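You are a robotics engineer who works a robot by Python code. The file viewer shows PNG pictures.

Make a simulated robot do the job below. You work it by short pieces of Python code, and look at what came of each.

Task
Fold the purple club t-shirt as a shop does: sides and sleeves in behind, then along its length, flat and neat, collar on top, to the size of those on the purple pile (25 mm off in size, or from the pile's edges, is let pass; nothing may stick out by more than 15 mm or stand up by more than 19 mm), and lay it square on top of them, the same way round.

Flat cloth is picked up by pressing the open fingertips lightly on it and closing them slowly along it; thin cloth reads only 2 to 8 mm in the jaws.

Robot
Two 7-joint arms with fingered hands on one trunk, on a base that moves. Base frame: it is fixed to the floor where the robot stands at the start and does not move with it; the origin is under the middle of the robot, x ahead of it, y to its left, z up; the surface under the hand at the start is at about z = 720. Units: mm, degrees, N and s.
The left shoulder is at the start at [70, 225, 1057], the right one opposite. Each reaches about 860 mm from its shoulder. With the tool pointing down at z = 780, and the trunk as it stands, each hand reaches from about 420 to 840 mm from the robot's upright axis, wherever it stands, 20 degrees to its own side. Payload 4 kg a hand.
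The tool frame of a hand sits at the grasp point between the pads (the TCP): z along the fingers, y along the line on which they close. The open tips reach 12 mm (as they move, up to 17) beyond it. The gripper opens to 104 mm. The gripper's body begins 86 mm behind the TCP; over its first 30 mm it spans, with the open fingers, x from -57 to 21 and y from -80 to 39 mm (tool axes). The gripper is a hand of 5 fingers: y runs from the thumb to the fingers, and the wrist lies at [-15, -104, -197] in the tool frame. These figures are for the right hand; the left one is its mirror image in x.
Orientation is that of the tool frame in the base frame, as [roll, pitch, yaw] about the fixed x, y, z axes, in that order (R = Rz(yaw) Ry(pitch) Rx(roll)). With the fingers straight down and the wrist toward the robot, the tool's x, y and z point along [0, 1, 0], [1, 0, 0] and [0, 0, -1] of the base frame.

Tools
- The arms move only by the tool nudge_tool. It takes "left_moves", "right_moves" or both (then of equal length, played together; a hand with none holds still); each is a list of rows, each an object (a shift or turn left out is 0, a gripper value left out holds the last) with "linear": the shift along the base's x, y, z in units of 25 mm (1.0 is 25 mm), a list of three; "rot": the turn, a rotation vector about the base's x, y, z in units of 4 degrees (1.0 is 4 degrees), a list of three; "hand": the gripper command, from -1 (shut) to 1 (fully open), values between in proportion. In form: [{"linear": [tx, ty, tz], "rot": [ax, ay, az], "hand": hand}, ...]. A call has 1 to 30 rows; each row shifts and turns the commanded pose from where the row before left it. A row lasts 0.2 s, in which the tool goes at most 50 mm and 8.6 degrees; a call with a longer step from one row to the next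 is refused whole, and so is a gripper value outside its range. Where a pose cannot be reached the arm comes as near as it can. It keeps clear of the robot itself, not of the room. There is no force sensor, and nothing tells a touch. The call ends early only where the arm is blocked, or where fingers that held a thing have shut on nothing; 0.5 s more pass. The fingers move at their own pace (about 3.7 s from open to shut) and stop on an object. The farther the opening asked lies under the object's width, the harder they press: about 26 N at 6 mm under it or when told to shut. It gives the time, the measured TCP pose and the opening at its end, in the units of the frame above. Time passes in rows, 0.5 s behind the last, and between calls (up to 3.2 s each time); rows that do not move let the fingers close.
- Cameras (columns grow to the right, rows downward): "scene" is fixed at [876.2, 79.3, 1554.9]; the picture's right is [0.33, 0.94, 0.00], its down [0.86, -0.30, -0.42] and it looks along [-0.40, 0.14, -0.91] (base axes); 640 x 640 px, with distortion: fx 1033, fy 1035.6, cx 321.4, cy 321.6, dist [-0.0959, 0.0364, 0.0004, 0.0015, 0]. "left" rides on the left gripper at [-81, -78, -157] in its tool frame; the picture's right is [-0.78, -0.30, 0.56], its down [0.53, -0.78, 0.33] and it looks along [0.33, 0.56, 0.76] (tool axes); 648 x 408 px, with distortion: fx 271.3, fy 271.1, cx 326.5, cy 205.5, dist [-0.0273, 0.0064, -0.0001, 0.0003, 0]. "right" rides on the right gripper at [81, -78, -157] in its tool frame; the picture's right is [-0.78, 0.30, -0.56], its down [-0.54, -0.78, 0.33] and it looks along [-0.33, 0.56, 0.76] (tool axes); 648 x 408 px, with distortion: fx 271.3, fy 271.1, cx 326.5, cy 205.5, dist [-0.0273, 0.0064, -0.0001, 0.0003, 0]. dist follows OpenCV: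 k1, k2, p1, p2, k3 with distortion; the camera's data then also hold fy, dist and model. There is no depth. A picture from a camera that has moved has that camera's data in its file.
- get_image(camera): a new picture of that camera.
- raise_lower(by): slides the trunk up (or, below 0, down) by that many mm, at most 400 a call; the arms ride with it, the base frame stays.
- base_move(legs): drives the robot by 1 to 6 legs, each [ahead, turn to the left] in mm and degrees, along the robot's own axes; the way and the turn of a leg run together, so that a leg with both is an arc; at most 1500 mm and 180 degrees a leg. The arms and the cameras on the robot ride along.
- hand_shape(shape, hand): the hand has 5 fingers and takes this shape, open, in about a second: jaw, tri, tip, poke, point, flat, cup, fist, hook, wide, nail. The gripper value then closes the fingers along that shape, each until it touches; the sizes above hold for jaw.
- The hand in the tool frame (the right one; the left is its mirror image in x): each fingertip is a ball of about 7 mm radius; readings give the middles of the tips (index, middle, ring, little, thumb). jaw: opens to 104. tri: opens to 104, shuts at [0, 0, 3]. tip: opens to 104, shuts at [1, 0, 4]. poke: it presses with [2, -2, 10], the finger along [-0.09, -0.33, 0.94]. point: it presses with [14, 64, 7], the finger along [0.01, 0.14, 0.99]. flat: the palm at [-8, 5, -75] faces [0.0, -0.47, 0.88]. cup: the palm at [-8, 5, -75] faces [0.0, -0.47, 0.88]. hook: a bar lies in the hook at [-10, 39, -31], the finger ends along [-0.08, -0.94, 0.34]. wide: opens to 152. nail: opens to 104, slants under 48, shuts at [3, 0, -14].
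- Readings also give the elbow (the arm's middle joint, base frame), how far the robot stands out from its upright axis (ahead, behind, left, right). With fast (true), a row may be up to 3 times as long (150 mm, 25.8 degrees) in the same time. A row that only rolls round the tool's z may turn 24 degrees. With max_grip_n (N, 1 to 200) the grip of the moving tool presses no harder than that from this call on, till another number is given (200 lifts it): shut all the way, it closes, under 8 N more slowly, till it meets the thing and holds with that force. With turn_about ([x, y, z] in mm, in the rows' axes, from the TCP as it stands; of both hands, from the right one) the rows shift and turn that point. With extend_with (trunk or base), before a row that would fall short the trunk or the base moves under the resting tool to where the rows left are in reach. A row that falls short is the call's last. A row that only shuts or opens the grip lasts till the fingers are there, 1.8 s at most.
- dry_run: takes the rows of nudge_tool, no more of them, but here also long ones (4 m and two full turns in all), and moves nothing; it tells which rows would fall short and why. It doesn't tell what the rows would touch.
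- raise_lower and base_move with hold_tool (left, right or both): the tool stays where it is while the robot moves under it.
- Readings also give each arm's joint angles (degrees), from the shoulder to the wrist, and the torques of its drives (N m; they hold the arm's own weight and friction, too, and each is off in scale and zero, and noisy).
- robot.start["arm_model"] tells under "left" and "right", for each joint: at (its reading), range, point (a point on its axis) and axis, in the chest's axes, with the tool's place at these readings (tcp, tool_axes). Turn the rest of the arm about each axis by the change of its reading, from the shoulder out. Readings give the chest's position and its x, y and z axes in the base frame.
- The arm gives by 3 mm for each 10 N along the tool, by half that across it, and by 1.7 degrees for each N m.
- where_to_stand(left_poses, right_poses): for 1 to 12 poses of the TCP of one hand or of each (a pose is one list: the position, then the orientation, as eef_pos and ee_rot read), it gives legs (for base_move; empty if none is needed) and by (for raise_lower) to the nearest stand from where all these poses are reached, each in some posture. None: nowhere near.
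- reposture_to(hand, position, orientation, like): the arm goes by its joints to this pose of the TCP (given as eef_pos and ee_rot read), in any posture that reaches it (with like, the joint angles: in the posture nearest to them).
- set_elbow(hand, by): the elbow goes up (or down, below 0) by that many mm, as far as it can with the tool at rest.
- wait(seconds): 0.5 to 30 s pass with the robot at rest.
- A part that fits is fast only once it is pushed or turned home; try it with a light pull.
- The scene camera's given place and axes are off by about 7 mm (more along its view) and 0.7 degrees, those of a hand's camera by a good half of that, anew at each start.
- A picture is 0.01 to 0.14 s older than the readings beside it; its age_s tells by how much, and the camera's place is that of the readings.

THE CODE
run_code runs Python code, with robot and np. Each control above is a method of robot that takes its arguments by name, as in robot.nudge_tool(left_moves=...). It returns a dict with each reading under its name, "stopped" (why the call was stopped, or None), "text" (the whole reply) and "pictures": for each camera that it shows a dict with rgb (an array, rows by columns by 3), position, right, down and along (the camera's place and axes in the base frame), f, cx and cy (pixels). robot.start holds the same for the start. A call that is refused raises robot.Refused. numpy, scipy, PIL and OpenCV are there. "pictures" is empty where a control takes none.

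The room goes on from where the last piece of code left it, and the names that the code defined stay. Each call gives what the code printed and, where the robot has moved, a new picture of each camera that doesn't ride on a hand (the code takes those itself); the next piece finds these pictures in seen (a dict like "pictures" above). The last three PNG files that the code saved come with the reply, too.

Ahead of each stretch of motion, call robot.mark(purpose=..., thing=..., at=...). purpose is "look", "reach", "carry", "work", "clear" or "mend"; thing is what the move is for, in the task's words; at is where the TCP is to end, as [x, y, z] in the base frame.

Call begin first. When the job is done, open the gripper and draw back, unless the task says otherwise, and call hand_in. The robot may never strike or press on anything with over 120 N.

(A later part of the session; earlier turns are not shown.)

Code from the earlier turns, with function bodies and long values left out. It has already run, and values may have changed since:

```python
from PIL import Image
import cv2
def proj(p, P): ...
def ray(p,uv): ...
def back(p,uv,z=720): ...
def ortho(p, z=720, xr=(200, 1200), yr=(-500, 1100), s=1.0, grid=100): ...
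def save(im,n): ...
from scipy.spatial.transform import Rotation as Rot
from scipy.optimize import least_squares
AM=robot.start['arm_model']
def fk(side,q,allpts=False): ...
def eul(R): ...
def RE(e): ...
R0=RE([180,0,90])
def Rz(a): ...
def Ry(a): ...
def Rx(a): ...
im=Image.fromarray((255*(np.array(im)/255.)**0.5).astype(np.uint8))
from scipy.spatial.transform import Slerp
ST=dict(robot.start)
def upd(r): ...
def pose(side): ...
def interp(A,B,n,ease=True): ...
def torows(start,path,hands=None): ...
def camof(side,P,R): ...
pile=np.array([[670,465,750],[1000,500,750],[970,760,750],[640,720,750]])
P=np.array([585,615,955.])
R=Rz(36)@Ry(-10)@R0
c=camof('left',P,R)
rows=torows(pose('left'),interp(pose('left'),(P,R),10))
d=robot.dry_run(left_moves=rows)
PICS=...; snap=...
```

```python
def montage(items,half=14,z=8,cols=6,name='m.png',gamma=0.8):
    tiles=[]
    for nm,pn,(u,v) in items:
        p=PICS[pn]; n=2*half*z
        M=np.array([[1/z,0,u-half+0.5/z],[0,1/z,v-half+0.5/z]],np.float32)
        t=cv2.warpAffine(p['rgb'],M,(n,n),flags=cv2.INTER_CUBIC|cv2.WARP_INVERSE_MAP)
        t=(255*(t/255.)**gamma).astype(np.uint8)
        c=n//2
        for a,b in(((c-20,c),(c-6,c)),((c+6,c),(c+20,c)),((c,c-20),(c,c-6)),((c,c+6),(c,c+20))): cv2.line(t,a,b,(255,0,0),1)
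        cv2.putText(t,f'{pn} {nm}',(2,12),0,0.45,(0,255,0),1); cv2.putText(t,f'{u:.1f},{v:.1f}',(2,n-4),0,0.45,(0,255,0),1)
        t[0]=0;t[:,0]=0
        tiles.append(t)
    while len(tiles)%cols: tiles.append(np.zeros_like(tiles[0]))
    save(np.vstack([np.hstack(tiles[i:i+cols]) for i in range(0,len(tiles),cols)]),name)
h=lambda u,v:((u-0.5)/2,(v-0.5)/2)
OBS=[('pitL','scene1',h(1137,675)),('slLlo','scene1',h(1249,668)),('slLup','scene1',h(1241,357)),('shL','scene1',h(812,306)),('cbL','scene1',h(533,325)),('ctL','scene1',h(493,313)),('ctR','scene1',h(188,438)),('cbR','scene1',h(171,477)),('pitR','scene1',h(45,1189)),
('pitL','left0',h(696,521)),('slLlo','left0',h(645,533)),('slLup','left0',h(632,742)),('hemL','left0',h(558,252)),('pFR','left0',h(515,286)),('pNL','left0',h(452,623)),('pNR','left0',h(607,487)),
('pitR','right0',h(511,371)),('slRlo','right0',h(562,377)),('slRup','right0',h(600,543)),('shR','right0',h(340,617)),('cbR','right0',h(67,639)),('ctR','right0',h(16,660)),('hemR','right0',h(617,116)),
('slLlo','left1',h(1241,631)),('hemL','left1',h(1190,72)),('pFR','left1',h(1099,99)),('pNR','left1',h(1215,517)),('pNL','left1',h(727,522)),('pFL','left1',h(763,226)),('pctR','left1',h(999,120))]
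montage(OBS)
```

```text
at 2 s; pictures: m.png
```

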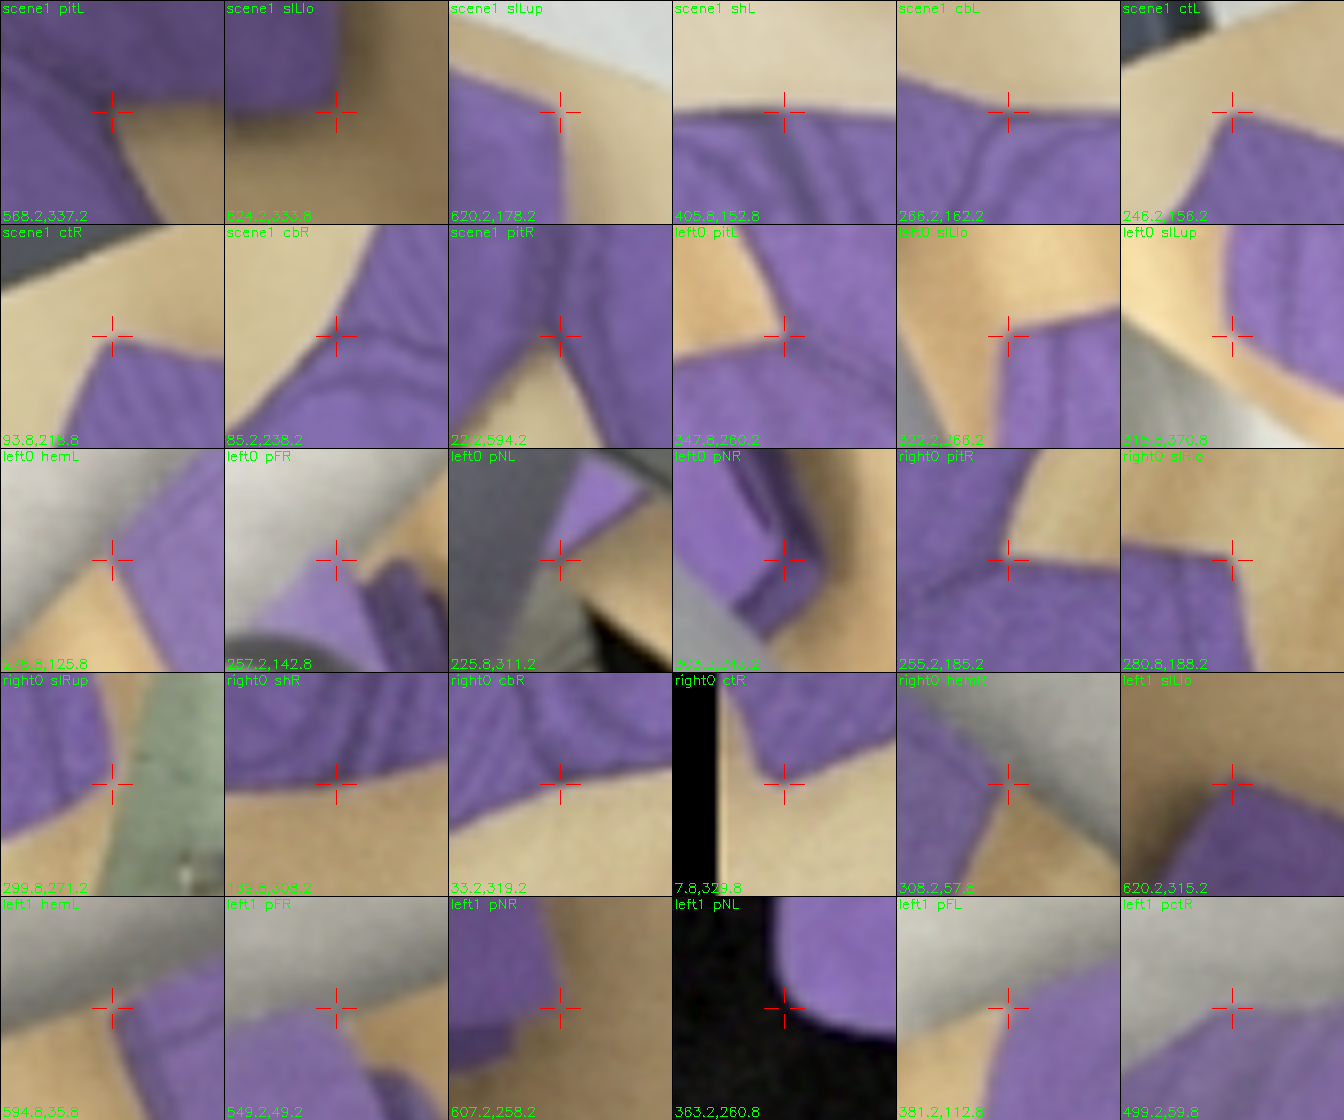

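```python
O=[('pitL','scene1',(568.2,336.4)),('slLlo','scene1',(624.2,333.4)),('slLup','scene1',(620.0,177.8)),('cbL','scene1',(265.5,162.6)),('ctL','scene1',(245.5,156.0)),('ctR','scene1',(93.2,219.0)),('cbR','scene1',(85.0,238.0)),('pitR','scene1',(20.8,594.0)),
('pitL','left0',(348.2,260.6)),('slLlo','left0',(321.6,266.0)),('slLup','left0',(315.4,370.6)),('hemL','left0',(279.0,125.2)),('pFR','left0',(257.2,140.5)),('pNR','left0',(303.6,243.2)),
('pitR','right0',(254.2,185.4)),('slRlo','right0',(281.0,187.6)),('slRup','right0',(300.0,271.0)),('shR','right0',(171,307.6)),('cbR','right0',(33.6,318.4)),('ctR','right0',(6.0,330.0)),('hemR','right0',(307.8,57.6)),
('slLlo','left1',(620.0,314.0)),('hemL','left1',(594.6,35.6)),('pFR','left1',(549.0,47.8)),('pNR','left1',(607.4,258.8)),('pNL','left1',(360.5,263.0)),('pFL','left1',(381.0,112.6)),('pctR','left1',(499,59.8))]
CAL={'scene':np.zeros(6),'left':np.zeros(6),'right':np.zeros(6)}
def corr(p,cam,x=None):
    x=CAL[cam] if x is None else x
    B=np.stack([p['right'],p['down'],p['along']],1); U,_,Vt=np.linalg.svd(B); B=U@Vt
    q=dict(p); q['position']=p['position']+B@x[:3]
    B2=B@Rot.from_rotvec(np.radians(x[3:])).as_matrix()
    q['right'],q['down'],q['along']=B2.T
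    return q
camname=lambda pn:'scene' if pn.startswith('scene') else 'left' if pn.startswith('left') else 'right'
def BA(O,fixed=[],zprior=(720,10),verbose=True,free=()):
    names=sorted({o[0] for o in O}); ispile=lambda n:n[0]=='p' and not n.startswith('pit')
    x0=[np.zeros(18),[722,750]]
    for n in names:
        o=[o for o in O if o[0]==n][0]; b=back(PICS[o[1]],[o[2]],750 if ispile(n) else 722)[0]; x0.append([b[0],b[1],0])
    x0=np.concatenate(x0)
    def un(x):
        cal={'scene':x[:6],'left':x[6:12],'right':x[12:18]}
        pts={n:x[20+3*i:23+3*i]+[0,0,x[19] if ispile(n) else x[18]] for i,n in enumerate(names)}
        return cal,pts
    def res(x):
        cal,pts=un(x); r=[]
        for n,pn,uv in O: r+=list((proj(corr(PICS[pn],camname(pn),cal[camname(pn)]),pts[n])-uv)/0.6)
        for P,pn,uv,s in fixed: r+=list((proj(corr(PICS[pn],camname(pn),cal[camname(pn)]),P)-uv)/s)
        r+=list(x[:6]/[4,4,8,.45,.45,.45])+list(x[6:12]/[2.5,2.5,3,.3,.3,.3])+list(x[12:18]/[2.5,2.5,3,.3,.3,.3])
        r+=[(x[18]-zprior[0])/zprior[1],(x[19]-750)/30]
        r+=[x[22+3*i]/(100 if n in free else 3 if ispile(n) else 0.7) for i,n in enumerate(names)]
        return np.array(r)
    s=least_squares(res,x0); cal,pts=un(s.x); C=np.linalg.inv(s.jac.T@s.jac); sd=np.sqrt(np.diag(C))
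    if verbose:
        print('cost',s.cost,'z',s.x[18:20].round(1),sd[18:20].round(1)); print({k:v.round(2) for k,v in cal.items()})
        for i,n in enumerate(names): print(n,pts[n].round(1),sd[20+3*i:22+3*i].round(1))
        print((s.fun[:2*(len(O)+len(fixed))]).round(1))
    return cal,pts,s.x[18:20]
cal,PT,zz=BA(O)
def tips(side,st):
    P=np.array(st[side+'_eef_pos']);R=RE(st[side+'_ee_rot']); return P+np.array(st[side+'_fingertips'])@R.T
it=[]
for side,pn in(('left','left0'),('right','right0'),('left','scene0')):
    T=tips(side,robot.start)
    for i in(0,1,4): it.append((f'tip{i}',pn,tuple(proj(corr(PICS[pn],camname(pn),cal[camname(pn)]),T[i]))))
montage(it,half=20,z=8,cols=3,gamma=0.6)
```

```text
cost 9.240217577514207 z [721.1 749.2] [3. 4.]
{'scene': array([ 0.85,  3.53, 14.84, -0.76,  0.35, -0.07]), 'left': array([-1.84,  0.69, -0.11,  0.04, -0.18, -0.18]), 'right': array([ 1.85,  1.97, -1.06, -0.12,  0.14, -0.2 ])}
cbL [359.9 213.  721.1] [2.3 2.1]
cbR [381.5  33.7 721.1] [2.6 2.4]
ctL [346.8 197.6 721.1] [2.4 2.1]
ctR [364.9  45.7 721.1] [2.6 2.4]
hemL [1028.7  453.4  720.8] [5.3 3.3]
hemR [1082.1  -40.7  721.1] [7.2 3.9]
pFL [954.7 781.3 749.2] [6.7 5.1]
pFR [994.2 505.5 750.8] [5.4 3.2]
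pNL [633.3 733.8 749.2] [2.7 3.9]
pNR [672.9 461.3 747.6] [2.7 2.1]
pctR [1004.3  570.5  749.2] [7.2 3.4]
pitL [614.5 405.3 720.9] [2.4 1.9]
pitR [672.3 -93.2 721. ] [2.9 2.9]
shR [442.8 -82.  721.1] [2.6 2.8]
slLlo [628.6 453.3 721.4] [2.4 2. ]
slLup [484.2 521.  721. ] [2.1 2.2]
slRlo [ 700.4 -137.9  721.1] [3.6 3.4]
slRup [ 575.  -237.7  721.1] [3.2 3.9]
[-0.5  0.   0.3  0.1 -0.  -0.1  0.  -0.  -0.  -0.   0.2  0.1  0.   0.1
  0.  -0.1 -1.   0.   1.5  0.2 -0.1 -0.1 -1.2  0.4  0.5 -0.1 -0.3 -0.1
  0.3 -0.2  0.  -0.   0.   0.   0.   0.  -0.   0.1  0.1  0.2  0.  -0.
 -0.2 -0.1  0.4 -0.1 -0.2 -0.   0.1  0.1 -0.  -0.   0.   0.  -0.   0. ]
at 2 s; pictures: m.png
```

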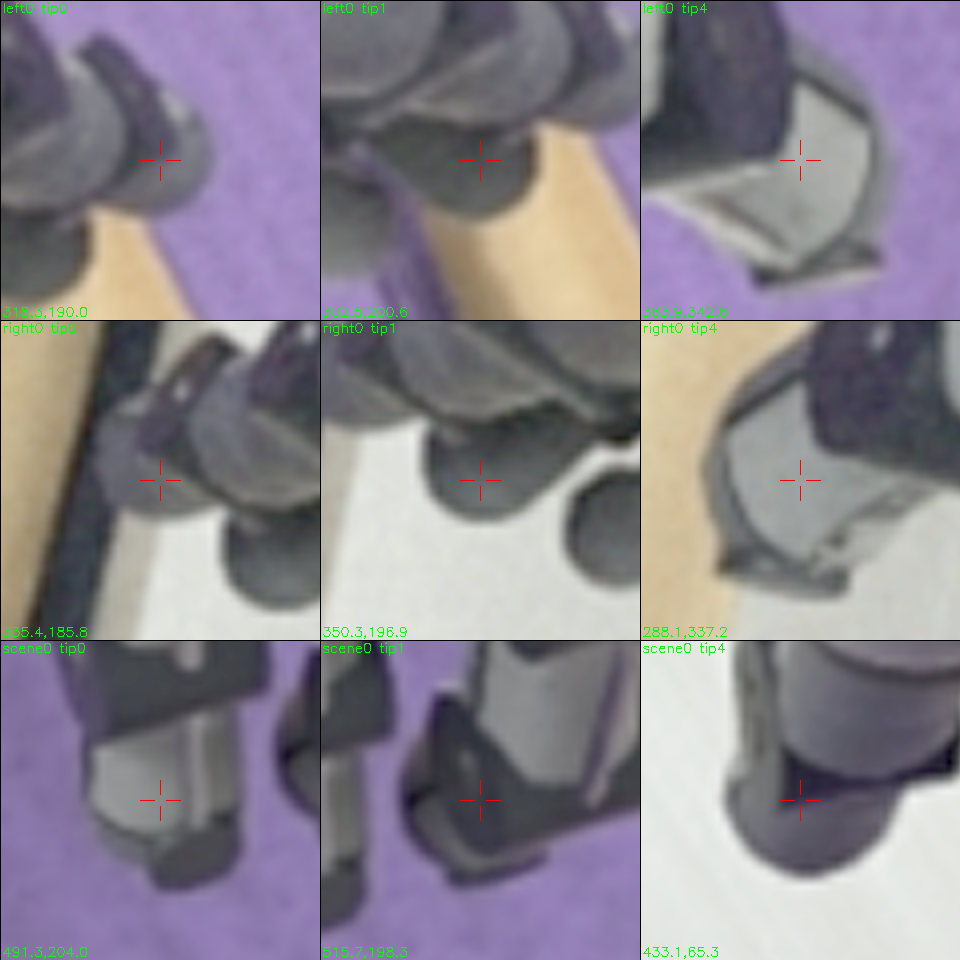

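```python
TL=tips('left',robot.start);TR=tips('right',robot.start)
FIX=[(TL[0],'left0',(317.7,189.4),1.3),(TL[1],'left0',(302.3,200.3),1.3),(TR[0],'right0',(335.7,182.6),1.3),(TR[1],'right0',(350.9,194.5),1.3),(TL[4],'scene0',(434.4,64.3),2),(TL[0],'scene0',(491.3,202.5),2)]
cal,PT,zz=BA(O,FIX); CAL.update(cal)
def C(pn): return corr(PICS[pn],camname(pn))
org=(PT['cbL']+PT['cbR'])[:2]/2; hm=(PT['hemL']+PT['hemR'])[:2]/2
TH=np.degrees(np.arctan2(*(hm-org)[::-1])); print(org,TH)
def T2B(p): p=np.asarray(p,float); return p@Rz(TH).T+[org[0],org[1],0]
def B2T(p): p=np.asarray(p,float); return (p-[org[0],org[1],0])@Rz(TH)
for k,v in PT.items(): print(k,B2T(v).round())
print('table',B2T(back(C('scene1'),[h(779,177),h(0,494),h(1280,357)],720)).round(),B2T(back(C('right0'),[h(541,789),h(697,176)],720)).round(),B2T(back(C('left1'),[h(696,420),h(733,238),h(958,815)],720)).round())
rim=[(328/4,158/4),(500/4,172/4),(660/4,222/4),(800/4,305/4),(900/4,420/4),(975/4,585/4)]
for z in(230,260,290,320):
    b=back(C('scene0'),rim,z); A=np.c_[2*b[:,:2],np.ones(len(b))]; s=np.linalg.lstsq(A,(b[:,:2]**2).sum(1),rcond=None)[0]
    print(z,s[:2].round(),np.sqrt(s[2]+s[0]**2+s[1]**2).round(),back(C('scene0'),[(437/4,515/4),(10/4,640/4),(385/4,272/4)],z).round().tolist())
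P=np.array([310,510,810.]);R=Rz(-42)@Ry(-8)@R0
c=camof('left',P,R); print(c['position'].round(),(proj(c,T2B([[20,180,0],[20,180,500],[20,-335,0],[20,-335,500],[400,560,0],[300,-50,0]]))*2).round().tolist())
rows=torows(pose('left'),interp(pose('left'),(P,R),14))
print(robot.dry_run(left_moves=rows)['text'])
```

```text
cost 10.324406817316941 z [719.5 748. ] [1.8 3.3]
{'scene': array([ 0.21,  4.1 , 14.6 , -0.76,  0.36,  0.02]), 'left': array([-1.51,  1.04,  0.65,  0.06, -0.13, -0.17]), 'right': array([ 1.47,  3.83, -0.5 , -0.15,  0.16, -0.09])}
cbL [359.3 212.9 719.5] [1.5 1.3]
cbR [380.6  33.2 719.5] [1.7 1.4]
ctL [346.  197.5 719.5] [1.6 1.3]
ctR [363.9  45.2 719.5] [1.7 1.4]
hemL [1029.7  453.1  719.2] [3.3 2.3]
hemR [1082.   -42.5  719.5] [5.8 2.7]
pFL [955.4 781.4 748. ] [5.5 4.3]
pFR [994.8 505.3 749.5] [3.9 2.2]
pNL [633.6 734.  748. ] [1.7 3.5]
pNR [673.2 461.3 746.4] [1.5 1.4]
pctR [1005.   570.4  748. ] [6.  2.5]
pitL [614.7 405.2 719.4] [1.2 1.3]
pitR [671.8 -94.4 719.3] [1.9 1.6]
shR [441.7 -82.7 719.5] [1.7 1.6]
slLlo [628.8 453.2 719.8] [1.1 1.3]
slLup [484.3 521.3 719.4] [1.1 1.6]
slRlo [ 699.4 -139.1  719.5] [2.5 2. ]
slRup [ 573.7 -238.8  719.5] [2.1 2.3]
[-0.4  0.   0.3  0.  -0.  -0.1  0.   0.   0.   0.   0.1  0.1  0.   0.1
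  0.  -0.2 -0.8  0.1  1.7  0.2 -0.  -0.1 -1.2  0.3  0.4 -0.2 -0.3 -0.1
  0.4 -0.4 -0.   0.  -0.   0.  -0.   0.  -0.1  0.1  0.   0.2 -0.   0.
 -0.2 -0.2  0.4  0.  -0.2  0.   0.1  0.1 -0.   0.  -0.  -0.   0.  -0.
 -0.   0.2 -0.3 -0.1  0.   0.6 -0.2  0.  -0.5  0.1  0.3  0.2]
[369.9332975 123.0623209] 6.838843256971222
cbL [  0.  90. 719.]
cbR [ -0. -90. 720.]
ctL [-15.  77. 719.]
ctR [-15. -77. 720.]
hemL [694. 249. 719.]
hemR [ 687. -249.  719.]
pFL [660. 584. 748.]
pFR [666. 305. 750.]
pNL [335. 575. 748.]
pNR [341. 300. 746.]
pctR [684. 369. 748.]
pitL [277. 251. 719.]
pitR [ 274. -252.  719.]
shR [  47. -213.  719.]
slLlo [296. 297. 720.]
slLup [161. 382. 719.]
slRlo [ 296. -300.  719.]
slRup [ 159. -384.  719.]
table [[ -24.  234.  720.]
 [ -26. -164.  720.]
 [ 170.  398.  720.]] [[ -27. -387.  720.]
 [ 692. -384.  720.]] [[451. 643. 720.]
 [692. 641. 720.]
 [188. 419. 720.]]
230 [-16.   7.] 265.0 [[-86.0, 86.0, 230.0], [-87.0, -81.0, 230.0], [-205.0, 95.0, 230.0]]
260 [5. 8.] 259.0 [[-64.0, 86.0, 260.0], [-65.0, -77.0, 260.0], [-180.0, 95.0, 260.0]]
290 [25. 10.] 253.0 [[-42.0, 86.0, 290.0], [-43.0, -74.0, 290.0], [-156.0, 95.0, 290.0]]
320 [45. 12.] 247.0 [[-20.0, 86.0, 320.0], [-21.0, -70.0, 320.0], [-131.0, 94.0, 320.0]]
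[183. 516. 955.] [[1000.0, 540.0], [916.0, 387.0], [1048.0, 264.0], [1006.0, -1.0], [720.0, 693.0], [858.0, 396.0]]
every row is in reach
left fingertips at the last pose, as now bent (base frame): [[349.0, 467.0, 816.0], [361.0, 479.0, 815.0], [373.0, 491.0, 819.0], [379.0, 506.0, 838.0], [267.0, 549.0, 800.0]]
at 2 s; pictures: scene
```

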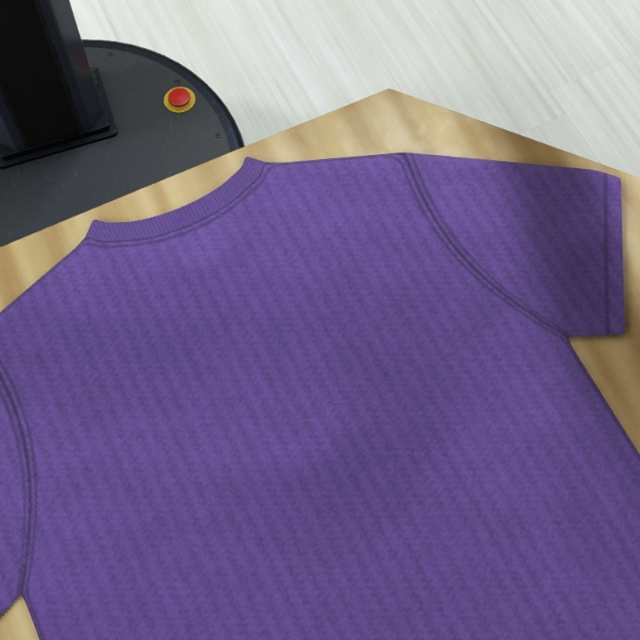

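```python
robot.mark(purpose='look',thing='room for the base under the table',at=P.tolist())
r=upd(robot.nudge_tool(left_moves=rows)); print(r['text'])
left2=snap('left','left2')
save(ortho(C('left2'),z=0,xr=(-200,1200),yr=(-700,1000),s=0.7),'o1.png')
```

```text
time: 5.7
left_eef_pos: [309.9, 509.7, 811.0]
left_ee_rot: [171.7, -0.4, 47.9]
left_gripper_width: 103.7
left_shape: jaw
left_fingertips: [[-5.7, 58.5, 3.6], [11.7, 59.6, 4.1], [28.1, 60.3, -0.3], [43.0, 57.7, -19.4], [0.1, -58.6, 1.9]]
left_joint angles: [68.1, 117.6, -90.8, 106.1, 143.8, -49.3, -82.0]
left_joint torques: [-1.32, 5.39, 5.35, -1.19, 0.53, 0.04, 0.07]
left_elbow: [-55.0, 527.0, 1107.0]
right_eef_pos: [492.7, -126.3, 995.0]
right_ee_rot: [-180.0, 0.0, 90.0]
right_gripper_width: 103.7
right_shape: jaw
right_fingertips: [[5.7, 58.6, 3.0], [-11.6, 59.6, 4.3], [-27.7, 58.9, -0.3], [-43.3, 57.4, -19.4], [0.0, -59.3, 1.9]]
right_joint angles: [99.1, 42.1, -73.8, 119.8, 70.7, -97.2, 73.6]
right_joint torques: [14.81, -1.09, 5.95, -1.91, -0.83, 0.23, -0.04]
right_elbow: [324.0, -432.0, 1103.0]
left joints allow a turn about the tool's z of: [140.0, -90.0]
trunk travel left (down, up): [-552.0, 388.0]
robot x, y, heading: [1.6, -0.2, -0.1]
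stands out: [570.0, 270.0, 670.0, 500.0]
chest position: [-0.0, 0.2, 1057.0]
chest axes: [[1.0, 0.0, 0.0], [0.0, 1.0, -0.0002], [0.0, 0.0002, 1.0]]
at 6 s; pictures: scene, left.png, o1.png
```

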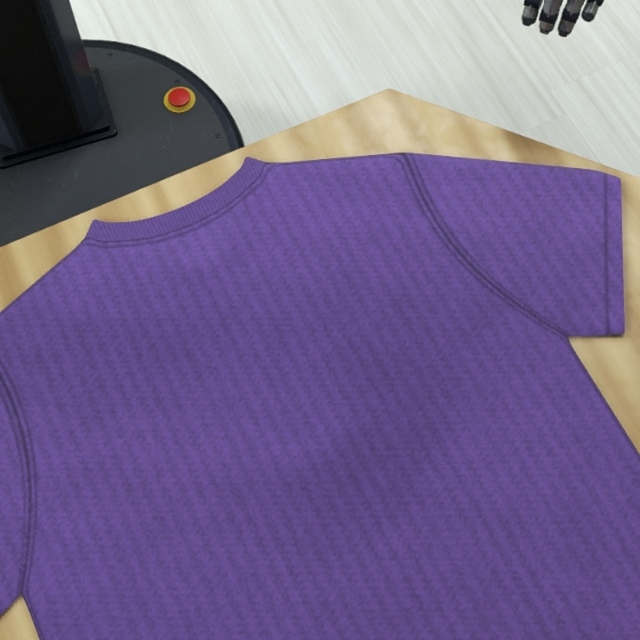

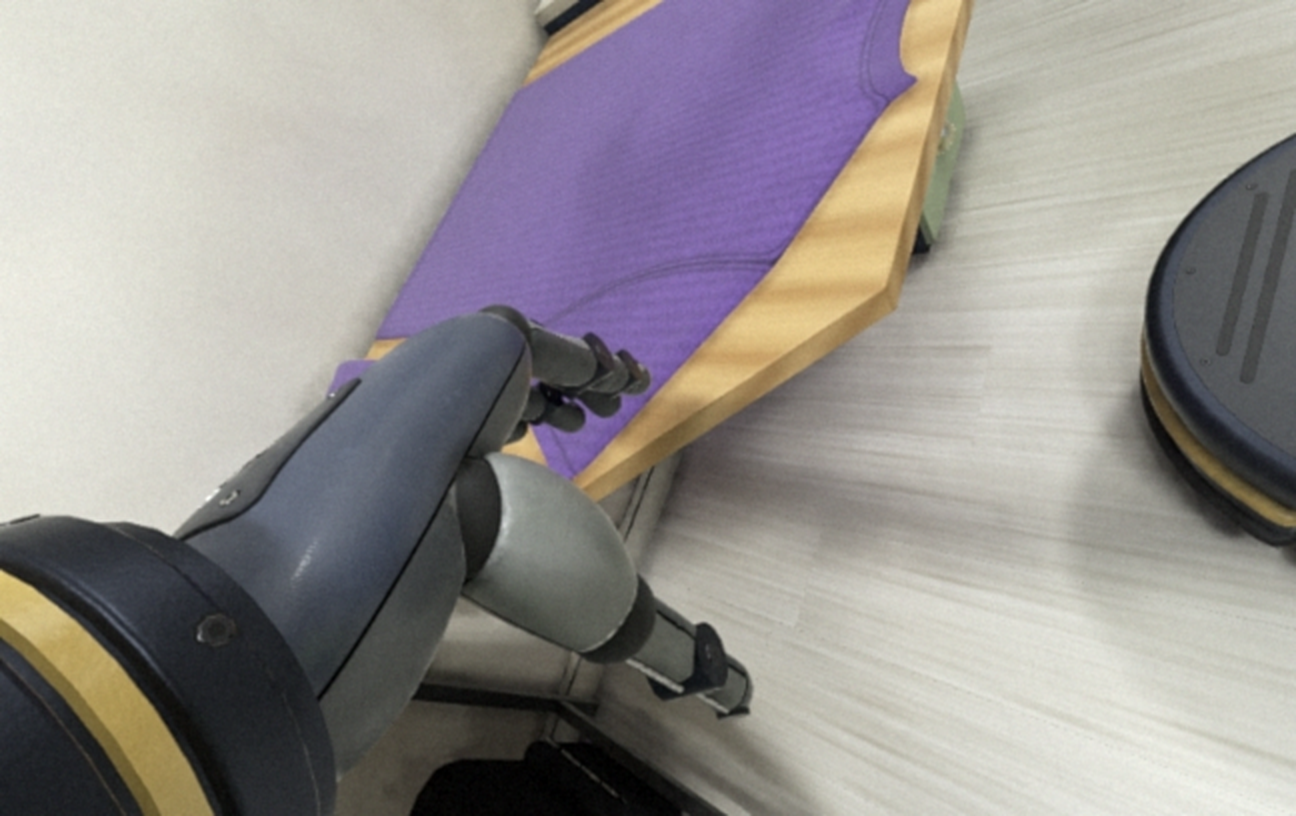

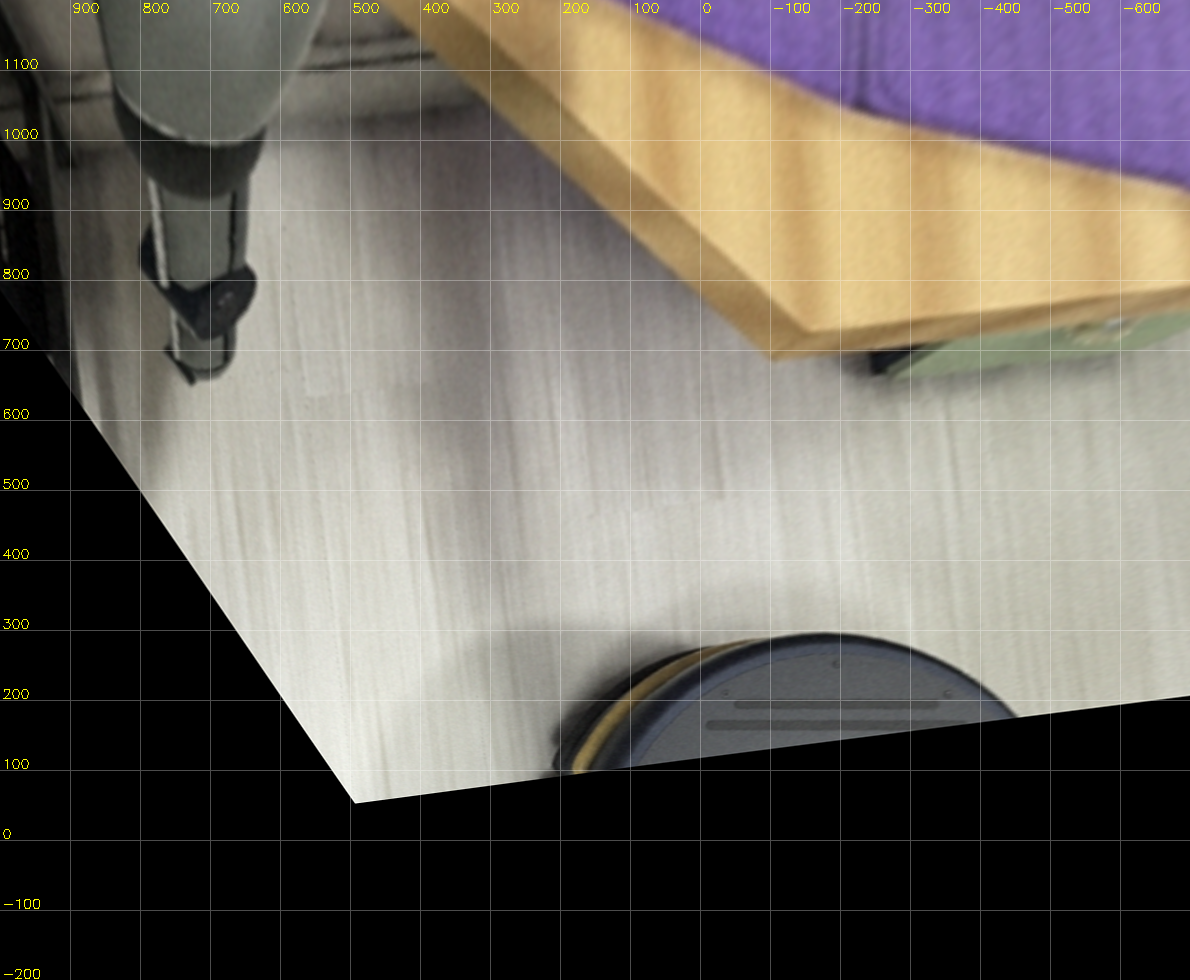

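```python
def ik(side,P,R,q0,w=0.02):
    m=AM[side]; lo,hi=np.array(m['range']).T
    def f(q):
        p,S=fk(side,q)
        return np.r_[p-P,3*Rot.from_matrix(S@R.T).as_rotvec(degrees=True),w*(q-q0)]
    s=least_squares(f,np.clip(q0,lo+2.1,hi-2.1),bounds=(lo+2,hi-2),max_nfev=60)
    return s.x,np.linalg.norm(s.fun[:6])
def T2R(stand,P,R):   # table frame -> chest frame
    u,v,hd,zc=stand; M=Rz(-hd); return M@(np.array(P,float)-[u,v,zc]),M@R
def segd(a,b,c,d):
    t=np.linspace(0,1,14)[:,None]; A=a+(b-a)*t; B=c+(d-c)*t
    return np.min(np.linalg.norm(A[:,None]-B[None],axis=2))
def caps(side,q):
    P,R,pts=fk(side,q,True); sg=-1 if side=='left' else 1
    return [(pts[1],pts[3],55),(pts[3],pts[5],48),(pts[5],P+R@[-15*sg,-20,-90],48),(P+R@[-15*sg,-20,-90],P+R@[-10*sg,0,-20],40),(P+R@[81*sg,-78,-157],P+R@[40*sg,-78,-157],28)]
def gap(qL,qR): return min(segd(a,b,c,d)-r-s for a,b,r in caps('left',qL) for c,d,s in caps('right',qR))
def todry(stand,P,R):
    p,S=T2R(stand,P,R); x,y,hd=ST['robot x, y, heading']; M=Rz(hd)
    return M@p+[x,y,ST['chest position'][2]],M@S
def dry(stand,Lp,Rp):
    kw={}
    if Lp: kw['left_moves']=torows(pose('left'),[todry(stand,*a) for a in Lp])
    if Rp: kw['right_moves']=torows(pose('right'),[todry(stand,*a) for a in Rp])
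    return robot.dry_run(**kw)
def arc(u,v0,vc,k,yaw0,yaw1,roll0,roll1,pit0,pit1,n,z0=731,z1=748,sg=1):
    out=[];L=v0-vc
    for t in np.linspace(0,1,n):
        ph=np.pi*t
        out.append((np.array([u,sg*(vc+L*np.cos(ph)),z0+(z1-z0)*t+k*L*np.sin(ph)]),Rx(sg*(roll0+(roll1-roll0)*t))@Ry(-(pit0+(pit1-pit0)*t))@Rz(sg*(yaw0+(yaw1-yaw0)*t))@R0))
    return out
qL0=np.array(AM['left']['at']);qR0=np.array([56,57,-28,115,60,-98,36.])
for stand in[(-90,0,0,1057),(-70,0,0,1120),(-70,100,0,1100),(-70,150,-15,1100),(-70,250,-25,1100),(-60,400,-35,1100),(-60,500,-45,1080)]:
  for yawR in(0,58,90):
    Lp=arc(650,235,138,.8,0,0,0,35,0,15,5);Rp=arc(185,350,138,.75,yawR,yawR,0,35,0,0,5)
    qL,qR=qL0,qR0;o=[]
    for a,b in zip(Lp,Rp):
        qL,eL=ik('left',*T2R(stand,*a),qL);qR,eR=ik('right',*T2R(stand,*b),qR)
        o.append((round(eL),round(eR),round(gap(qL,qR)),round(qL[3])))
    print(stand,yawR,o)
```

```text
(-90, 0, 0, 1057) 0 [(0, 82, -1, 57), (0, 46, -49, 66), (0, 0, 16, 66), (0, 65, 86, 57), (0, 47, 217, 46)]
(-90, 0, 0, 1057) 58 [(0, 27, -5, 57), (0, 0, -57, 66), (0, 0, 58, 66), (0, 43, 148, 57), (0, 0, 202, 46)]
(-90, 0, 0, 1057) 90 [(0, 17, -17, 57), (0, 0, -43, 66), (0, 0, 53, 66), (0, 8, 158, 57), (0, 0, 197, 46)]
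(-70, 0, 0, 1120) 0 [(0, 75, 43, 58), (0, 43, -56, 68), (0, 0, -2, 69), (0, 66, 66, 59), (0, 10, 221, 43)]
(-70, 0, 0, 1120) 58 [(0, 23, 21, 58), (0, 0, -14, 68), (0, 0, 78, 69), (0, 35, 166, 59), (0, 0, 210, 43)]
(-70, 0, 0, 1120) 90 [(0, 16, 9, 58), (0, 0, -19, 68), (0, 0, 73, 69), (0, 3, 169, 59), (0, 0, 205, 43)]
(-70, 100, 0, 1100) 0 [(0, 19, 17, 59), (0, 16, -43, 65), (0, 32, 30, 59), (0, 97, 171, 39), (13, 13, 233, 25)]
(-70, 100, 0, 1100) 58 [(0, 0, 32, 59), (0, 0, 27, 65), (0, 42, 98, 59), (0, 35, 180, 39), (13, 0, 220, 25)]
(-70, 100, 0, 1100) 90 [(0, 0, 27, 59), (0, 0, 22, 65), (0, 11, 108, 59), (0, 4, 176, 39), (13, 0, 213, 25)]
(-70, 150, -15, 1100) 0 [(0, 13, 45, 76), (0, 8, -22, 80), (0, 36, 58, 73), (0, 57, 200, 55), (0, 0, 237, 33)]
(-70, 150, -15, 1100) 58 [(0, 0, 65, 76), (0, 0, 57, 80), (0, 18, 146, 73), (0, 0, 210, 55), (0, 0, 227, 33)]
(-70, 150, -15, 1100) 90 [(0, 0, 62, 76), (0, 0, 51, 80), (0, 0, 145, 73), (0, 0, 205, 55), (0, 0, 220, 33)]
(-70, 250, -25, 1100) 0 [(0, 0, 76, 79), (0, 0, 23, 80), (0, 62, 130, 68), (0, 7, 226, 44), (8, 0, 237, 7)]
(-70, 250, -25, 1100) 58 [(0, 0, 117, 79), (0, 0, 108, 80), (0, 0, 196, 68), (0, 0, 218, 44), (8, 0, 227, 7)]
(-70, 250, -25, 1100) 90 [(0, 0, 110, 79), (0, 0, 102, 80), (0, 0, 191, 68), (0, 0, 213, 44), (8, 0, 218, 7)]
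(-60, 400, -35, 1100) 0 [(0, 0, 132, 72), (0, 12, 116, 69), (0, 4, 214, 46), (21, 0, 224, 7), (53, 0, 252, 7)]
(-60, 400, -35, 1100) 58 [(0, 0, 182, 72), (0, 0, 183, 69), (0, 0, 206, 46), (21, 0, 214, 7), (53, 0, 243, 7)]
(-60, 400, -35, 1100) 90 [(0, 0, 173, 72), (0, 0, 174, 69), (0, 0, 198, 46), (21, 0, 209, 7), (53, 0, 234, 7)]
(-60, 500, -45, 1080) 0 [(0, 0, 162, 67), (0, 0, 177, 59), (0, 0, 202, 18), (45, 0, 234, 7), (77, 0, 247, 7)]
(-60, 500, -45, 1080) 58 [(0, 0, 210, 67), (0, 0, 209, 59), (0, 0, 192, 18), (45, 0, 224, 7), (77, 24, 240, 7)]
(-60, 500, -45, 1080) 90 [(0, 0, 201, 67), (0, 0, 195, 59), (0, 0, 182, 18), (45, 0, 219, 7), (77, 49, 242, 7)]
at 6 s; pictures: none, as the robot has not moved
```

```python
import itertools,time
LO={s:np.array(AM[s]['range']).T for s in AM}
def marg(side,q): return min((q-LO[side][0]).min(),(LO[side][1]-q).min())
def trunkgap(side,q):
    cs=caps(side,q)[1:]
    return min(min(segd(a,b,np.array([0,-100,-20.]),np.array([0,100,-20.]))-r-110,segd(a,b,np.array([-20,0,-150.]),np.array([-20,0,200.]))-r-100) for a,b,r in cs)
t0=time.time();res=[]
for u,v,hd,zc in itertools.product([-50],[60,110,160],[-25,-15,-5],[1020,1070]):
    stand=(u,v,hd,zc)
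    Lp=arc(645,195,138,.8,-90,-90,0,35,20,35,5);Rp=arc(180,335,138,.75,85,85,0,35,0,0,5)
    qL,qR=np.array([70,60,-60,70,100,-60,-30.]),qR0;o=[]
    for a,b in zip(Lp,Rp):
        qL,eL=ik('left',*T2R(stand,*a),qL);qR,eR=ik('right',*T2R(stand,*b),qR)
        o.append((eL,eR,gap(qL,qR),qL[3],marg('left',qL),marg('right',qR),trunkgap('right',qR)))
    o=np.array(o);print(stand,o[:,:2].max(0).round(),o[:,2:].min(0).round(),qL.round(),qR.round())
print(time.time()-t0)
```

```text
(-50, 60, -25, 1020) [ 0. 48.] [ -7.  85.  41.   2. -31.] [ 71.  48. -75.  92.  54. -74. -40.] [ 40.  51. -69. 126. 119. -47. -68.]
(-50, 60, -25, 1070) [ 0. 37.] [ 24.  82.  45.   2. -13.] [ 65.  46. -75.  90.  50. -70. -39.] [ 27.  47. -60. 120. 112. -53. -72.]
(-50, 60, -15, 1020) [ 0. 24.] [  2.  77.  43.   2. -17.] [ 76.  32. -81.  82.  56. -72. -44.] [ -2.  42. -21. 132. 102. -68. -59.]
(-50, 60, -15, 1070) [ 0. 15.] [33. 73. 47.  2. -1.] [ 71.  31. -81.  79.  52. -68. -43.] [ -5.  42. -25. 126. 101. -66. -68.]
(-50, 60, -5, 1020) [ 0. 34.] [20. 65. 39.  2. -1.] [ 80.  16. -86.  69.  60. -68. -49.] [-22.  33.   3. 138.  99. -77. -60.]
(-50, 60, -5, 1070) [ 0. 24.] [42. 61. 38.  2. 13.] [ 75.  15. -86.  65.  56. -63. -49.] [-22.  49. -12. 131. 106. -57. -74.]
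(-50, 110, -25, 1020) [ 0. 19.] [ 17.  87.  40.   2. -35.] [ 74.  40. -79.  87.  54. -75. -37.] [  7.  30. -18. 122. 102. -88. -60.]
(-50, 110, -25, 1070) [0. 8.] [ 49.  83.  45.   2. -17.] [ 69.  39. -79.  84.  50. -70. -36.] [  3.  29. -21. 116. 100. -87. -69.]
(-50, 110, -15, 1020) [0. 6.] [ 37.  75.  44.   2. -18.] [ 78.  24. -84.  75.  56. -71. -41.] [ -8.  30.  -1. 129. 102. -90. -60.]
(-50, 110, -15, 1070) [0. 0.] [63. 72. 46.  3. -2.] [ 73.  23. -84.  72.  53. -67. -41.] [ -9.  42. -14. 123. 107. -75. -73.]
(-50, 110, -5, 1020) [ 0. 29.] [50. 61. 30.  2. -2.] [ 81.   7. -88.  61.  61. -67. -47.] [-22.  26.  16. 134. 104. -92. -63.]
(-50, 110, -5, 1070) [ 0. 22.] [69. 57. 29.  2. 13.] [ 76.   6. -89.  57.  58. -62. -48.] [-27.  37.   7. 127. 106. -78. -75.]
(-50, 160, -25, 1020) [0. 0.] [ 47.  80.  40.   5. -18.] [ 77.  32. -82.  80.  54. -75. -35.] [  6.  29. -10. 117. 106. -96. -63.]
(-50, 160, -25, 1070) [0. 0.] [78. 77. 45.  7. -2.] [ 72.  31. -83.  77.  50. -70. -34.] [  6.  38. -21. 112. 109. -86. -75.]
(-50, 160, -15, 1020) [0. 8.] [69. 67. 39.  2. -5.] [ 80.  16. -87.  67.  58. -70. -40.] [  -7.   28.    8.  124.  106. -100.  -63.]
(-50, 160, -15, 1070) [0. 8.] [92. 64. 37.  2.  9.] [ 75.  14. -87.  64.  54. -66. -40.] [-11.  40.  -3. 118. 110. -85. -76.]
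(-50, 160, -5, 1020) [ 0. 33.] [80. 50. 21.  2.  3.] [ 82.  -2. -90.  50.  63. -65. -48.] [ -18.   21.   27.  128.  107. -106.  -63.]
(-50, 160, -5, 1070) [ 0. 33.] [98. 46. 19.  2. 17.] [ 77.  -4. -91.  46.  60. -61. -49.] [-26.  29.  19. 122. 107. -94. -76.]
6.823363780975342
at 6 s; pictures: none, as the robot has not moved
```

```python
for u,v,hd,zc in itertools.product([-120,-170],[60,120,180],[-25,-15,-5],[1057]):
    stand=(u,v,hd,zc)
    Lp=arc(645,195,138,.8,-90,-90,0,35,20,30,5);Rp=arc(180,335,138,.75,85,85,0,35,0,0,5)
    qL,qR=np.array([70,60,-60,70,100,-60,-30.]),qR0;o=[]
    for a,b in zip(Lp,Rp):
        qL,eL=ik('left',*T2R(stand,*a),qL);qR,eR=ik('right',*T2R(stand,*b),qR)
        o.append((eL,eR,gap(qL,qR),qL[3],marg('left',qL),marg('right',qR),trunkgap('right',qR)))
    o=np.array(o);print(stand,o[:,:2].max(0).round(),o[:,2:].min(0).round(),qL.round(),qR.round())
```

```text
(-120, 60, -25, 1057) [ 0. 49.] [21. 60. 47.  2. 43.] [ 72.  38. -76.  66.  60. -68. -52.] [ 38.  39. -64. 109. 117. -55. -71.]
(-120, 60, -15, 1057) [ 0. 19.] [20. 47. 43.  2. 58.] [ 77.  20. -82.  51.  65. -64. -59.] [ 17.  44. -40. 116. 109. -60. -67.]
(-120, 60, -5, 1057) [0. 0.] [ 1. 20. 18.  5. 74.] [ 79.  -4. -84.  22.  72. -59. -74.] [ -7.  39. -12. 123. 102. -69. -65.]
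(-120, 120, -25, 1057) [ 0. 13.] [47. 58. 48.  2. 42.] [ 75.  29. -80.  58.  61. -67. -50.] [ 23.  34. -37. 105. 109. -77. -71.]
(-120, 120, -15, 1057) [0. 0.] [50. 38. 32.  6. 59.] [ 79.   9. -85.  38.  67. -63. -59.] [  6.  35. -16. 112. 105. -81. -69.]
(-120, 120, -5, 1057) [11.  0.] [30.  7.  5.  7. 75.] [ 80. -16. -84.   7.  73. -55. -77.] [-11.  36.   2. 119. 106. -81. -70.]
(-120, 180, -25, 1057) [0. 0.] [80. 46. 41.  8. 60.] [ 78.  18. -84.  46.  63. -65. -51.] [ 19.  31. -23.  99. 108. -91. -73.]
(-120, 180, -15, 1057) [3. 0.] [81.  7.  5. 12. 73.] [ 80. -11. -84.   7.  72. -58. -71.] [  5.  38. -10. 107. 111. -88. -74.]
(-120, 180, -5, 1057) [30.  0.] [48.  7.  3.  4. 80.] [ 79. -20. -89.   7.  75. -51. -73.] [-11.  36.  11. 112. 110. -92. -73.]
(-170, 60, -25, 1057) [ 0. 59.] [10. 36. 34.  2. 88.] [ 76.  30. -78.  46.  66. -63. -64.] [ 43.  33. -64.  99. 119. -58. -73.]
(-170, 60, -15, 1057) [ 7. 23.] [ -7.   7.   5.   2. 106.] [ 80.   1. -82.   8.  77. -57. -85.] [ 27.  40. -46. 107. 112. -60. -69.]
(-170, 60, -5, 1057) [29.  0.] [-20.   7.   5.   4. 122.] [ 80. -10. -91.   7.  84. -50. -86.] [  3.  35. -15. 115. 101. -73. -64.]
(-170, 120, -25, 1057) [ 0. 21.] [31. 34. 32.  2. 90.] [ 78.  19. -81.  34.  68. -62. -65.] [ 33.  31. -45.  95. 113. -75. -73.]
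(-170, 120, -15, 1057) [15.  0.] [  9.   7.   5.   5. 107.] [ 80.  -4. -82.   7.  74. -54. -80.] [ 15.  31. -20. 103. 104. -83. -69.]
(-170, 120, -5, 1057) [42.  0.] [  2.   7.   5.  15. 123.] [ 80. -14. -94.   7.  84. -46. -81.] [  0.  37.  -6. 110. 107. -80. -70.]
(-170, 180, -25, 1057) [5. 0.] [ 59.   7.   5.   5. 105.] [ 80.   2. -81.   7.  72. -57. -75.] [ 27.  25. -25.  89. 105. -93. -74.]
(-170, 180, -15, 1057) [32.  0.] [ 25.   7.   5.  14. 120.] [ 80.  -9. -88.   7.  77. -50. -75.] [ 15.  35. -15.  98. 109. -89. -74.]
(-170, 180, -5, 1057) [60.  0.] [ 23.   7.   5.  14. 129.] [  79.  -18. -101.    7.   88.  -42.  -76.] [ -1.  40.   2. 104. 112. -88. -74.]
at 6 s; pictures: none, as the robot has not moved
```

```python
def R2T(stand,P,R):  # robot (floor) frame -> table frame
    u,v,hd,zc=stand; M=Rz(hd); return M@np.array(P,float)+[u,v,0],M@R
for stand in[(-115,-160,21,1057),(-120,-150,18,1057)]:
    Rp=arc(645,198,139,.8,-90,-90,0,35,20,30,7,sg=-1);Lp=arc(175,320,139,.75,88,88,0,35,0,0,7,sg=-1)
    preR=(Rp[0][0]+[-30,0,90],Rp[0][1]);preL=(Lp[0][0]+[0,20,70],Lp[0][1])
    L0=R2T(stand,*pose('left'));Rr0=R2T(stand,*pose('right'))
    midL=(np.array([260,0,840.]),Rz(-60)@R0)
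    LP=interp(L0,midL,4,False)+interp(midL,preL,3,False)+Lp; RP=interp(Rr0,preR,4,False)+[preR]*3+Rp
    d=dry(stand,LP,RP); print(stand,d['text'])
```

```text
(-115, -160, 21, 1057) every row is in reach
left fingertips at the last pose, as now bent (base frame): [[324.0, 39.0, 778.0], [339.0, 32.0, 777.0], [356.0, 28.0, 781.0], [375.0, 35.0, 794.0], [360.0, 129.0, 712.0]]
right fingertips at the last pose, as now bent (base frame): [[752.0, -157.0, 710.0], [768.0, -158.0, 716.0], [782.0, -156.0, 726.0], [790.0, -146.0, 747.0], [722.0, -246.0, 781.0]]
(-120, -150, 18, 1057) every row is in reach
left fingertips at the last pose, as now bent (base frame): [[323.0, 45.0, 778.0], [339.0, 39.0, 777.0], [355.0, 35.0, 781.0], [374.0, 44.0, 794.0], [354.0, 136.0, 712.0]]
right fingertips at the last pose, as now bent (base frame): [[761.0, -129.0, 710.0], [777.0, -128.0, 716.0], [791.0, -126.0, 726.0], [798.0, -115.0, 746.0], [736.0, -219.0, 781.0]]
at 6 s; pictures: scene
```

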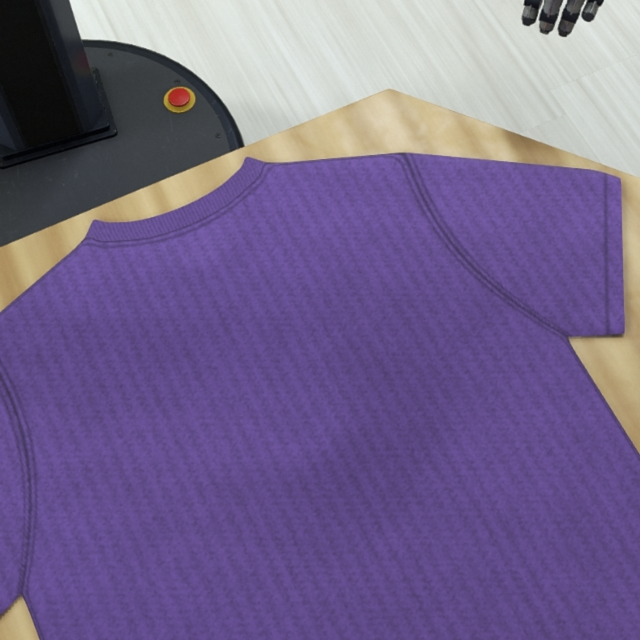

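```python
def curstand():
    x,y,hd=ST['robot x, y, heading']; p=B2T([x,y,0]); return (p[0],p[1],hd-TH,ST['chest position'][2])
def simlegs(s,legs):
    u,v,hd=s[:3]
    for l,t in legs:
        c=l if abs(t)<1e-6 else l*2*np.sin(np.radians(t)/2)/np.radians(t)
        u+=c*np.cos(np.radians(hd+t/2)); v+=c*np.sin(np.radians(hd+t/2)); hd+=t
    return np.array([u,v,hd])
s0=curstand(); print(s0); goal=np.array([-118,-155,20.])
f=lambda x: simlegs(s0,[[x[0],x[1]],[70,goal[2]-s0[2]-x[1]]])[:2]-goal[:2]
x=least_squares(f,[200,-20]).x; legs=[[float(x[0]),float(x[1])],[70,float(goal[2]-s0[2]-x[1])]]; print(legs,simlegs(s0,legs))
robot.mark(purpose='reach',thing='the right side and sleeve of the purple t-shirt',at=T2B([645,-215,731]).tolist())
r=upd(robot.base_move(legs=legs)); print(r['text']); print(curstand())
right1=snap('right','right1'); left3=snap('left','left3')
```

```text
(np.float64(-380.3903308692002), np.float64(-78.52524422846618), np.float64(-6.9388432569712215), 1057.0)
[[208.78830504821528, -25.226501605733496], [70, 52.165344862704714]] [-118. -155.   20.]
time: 9.9
left_eef_pos: [300.1, 552.0, 810.9]
left_ee_rot: [171.8, -0.3, 76.5]
left_gripper_width: 103.7
left_shape: jaw
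left_fingertips: [[-5.7, 58.5, 3.6], [11.7, 59.6, 4.1], [28.1, 60.3, -0.3], [43.0, 57.7, -19.4], [0.1, -58.6, 1.9]]
left_joint angles: [68.1, 117.5, -90.8, 106.0, 143.7, -49.4, -81.8]
left_joint torques: [-1.78, 5.28, 5.19, -0.68, 0.44, 0.16, 0.12]
left_elbow: [-29.0, 393.0, 1107.0]
right_eef_pos: [764.5, 80.0, 995.0]
right_ee_rot: [-180.0, 0.0, 118.6]
right_gripper_width: 103.7
right_shape: jaw
right_fingertips: [[5.7, 58.6, 3.0], [-11.6, 59.6, 4.3], [-27.7, 58.9, -0.3], [-43.3, 57.4, -19.4], [0.0, -59.3, 1.9]]
right_joint angles: [99.0, 42.2, -73.7, 119.9, 70.7, -97.2, 73.5]
right_joint torques: [14.48, -1.59, 6.24, -1.52, -0.86, 0.27, 0.02]
right_elbow: [762.0, -269.0, 1103.0]
trunk travel left (down, up): [-552.0, 388.0]
robot x, y, heading: [271.4, -42.0, 28.6]
stands out: [570.0, 270.0, 670.0, 500.0]
chest position: [271.3, -43.9, 1057.0]
chest axes: [[0.8784, 0.478, 0.0002], [-0.478, 0.8784, 0.0001], [-0.0001, -0.0002, 1.0]]
(np.float64(-117.48737888855933), np.float64(-152.1548431671053), np.float64(21.761156743028778), 1057.0)
at 10 s; pictures: scene, right.png, left.png
```

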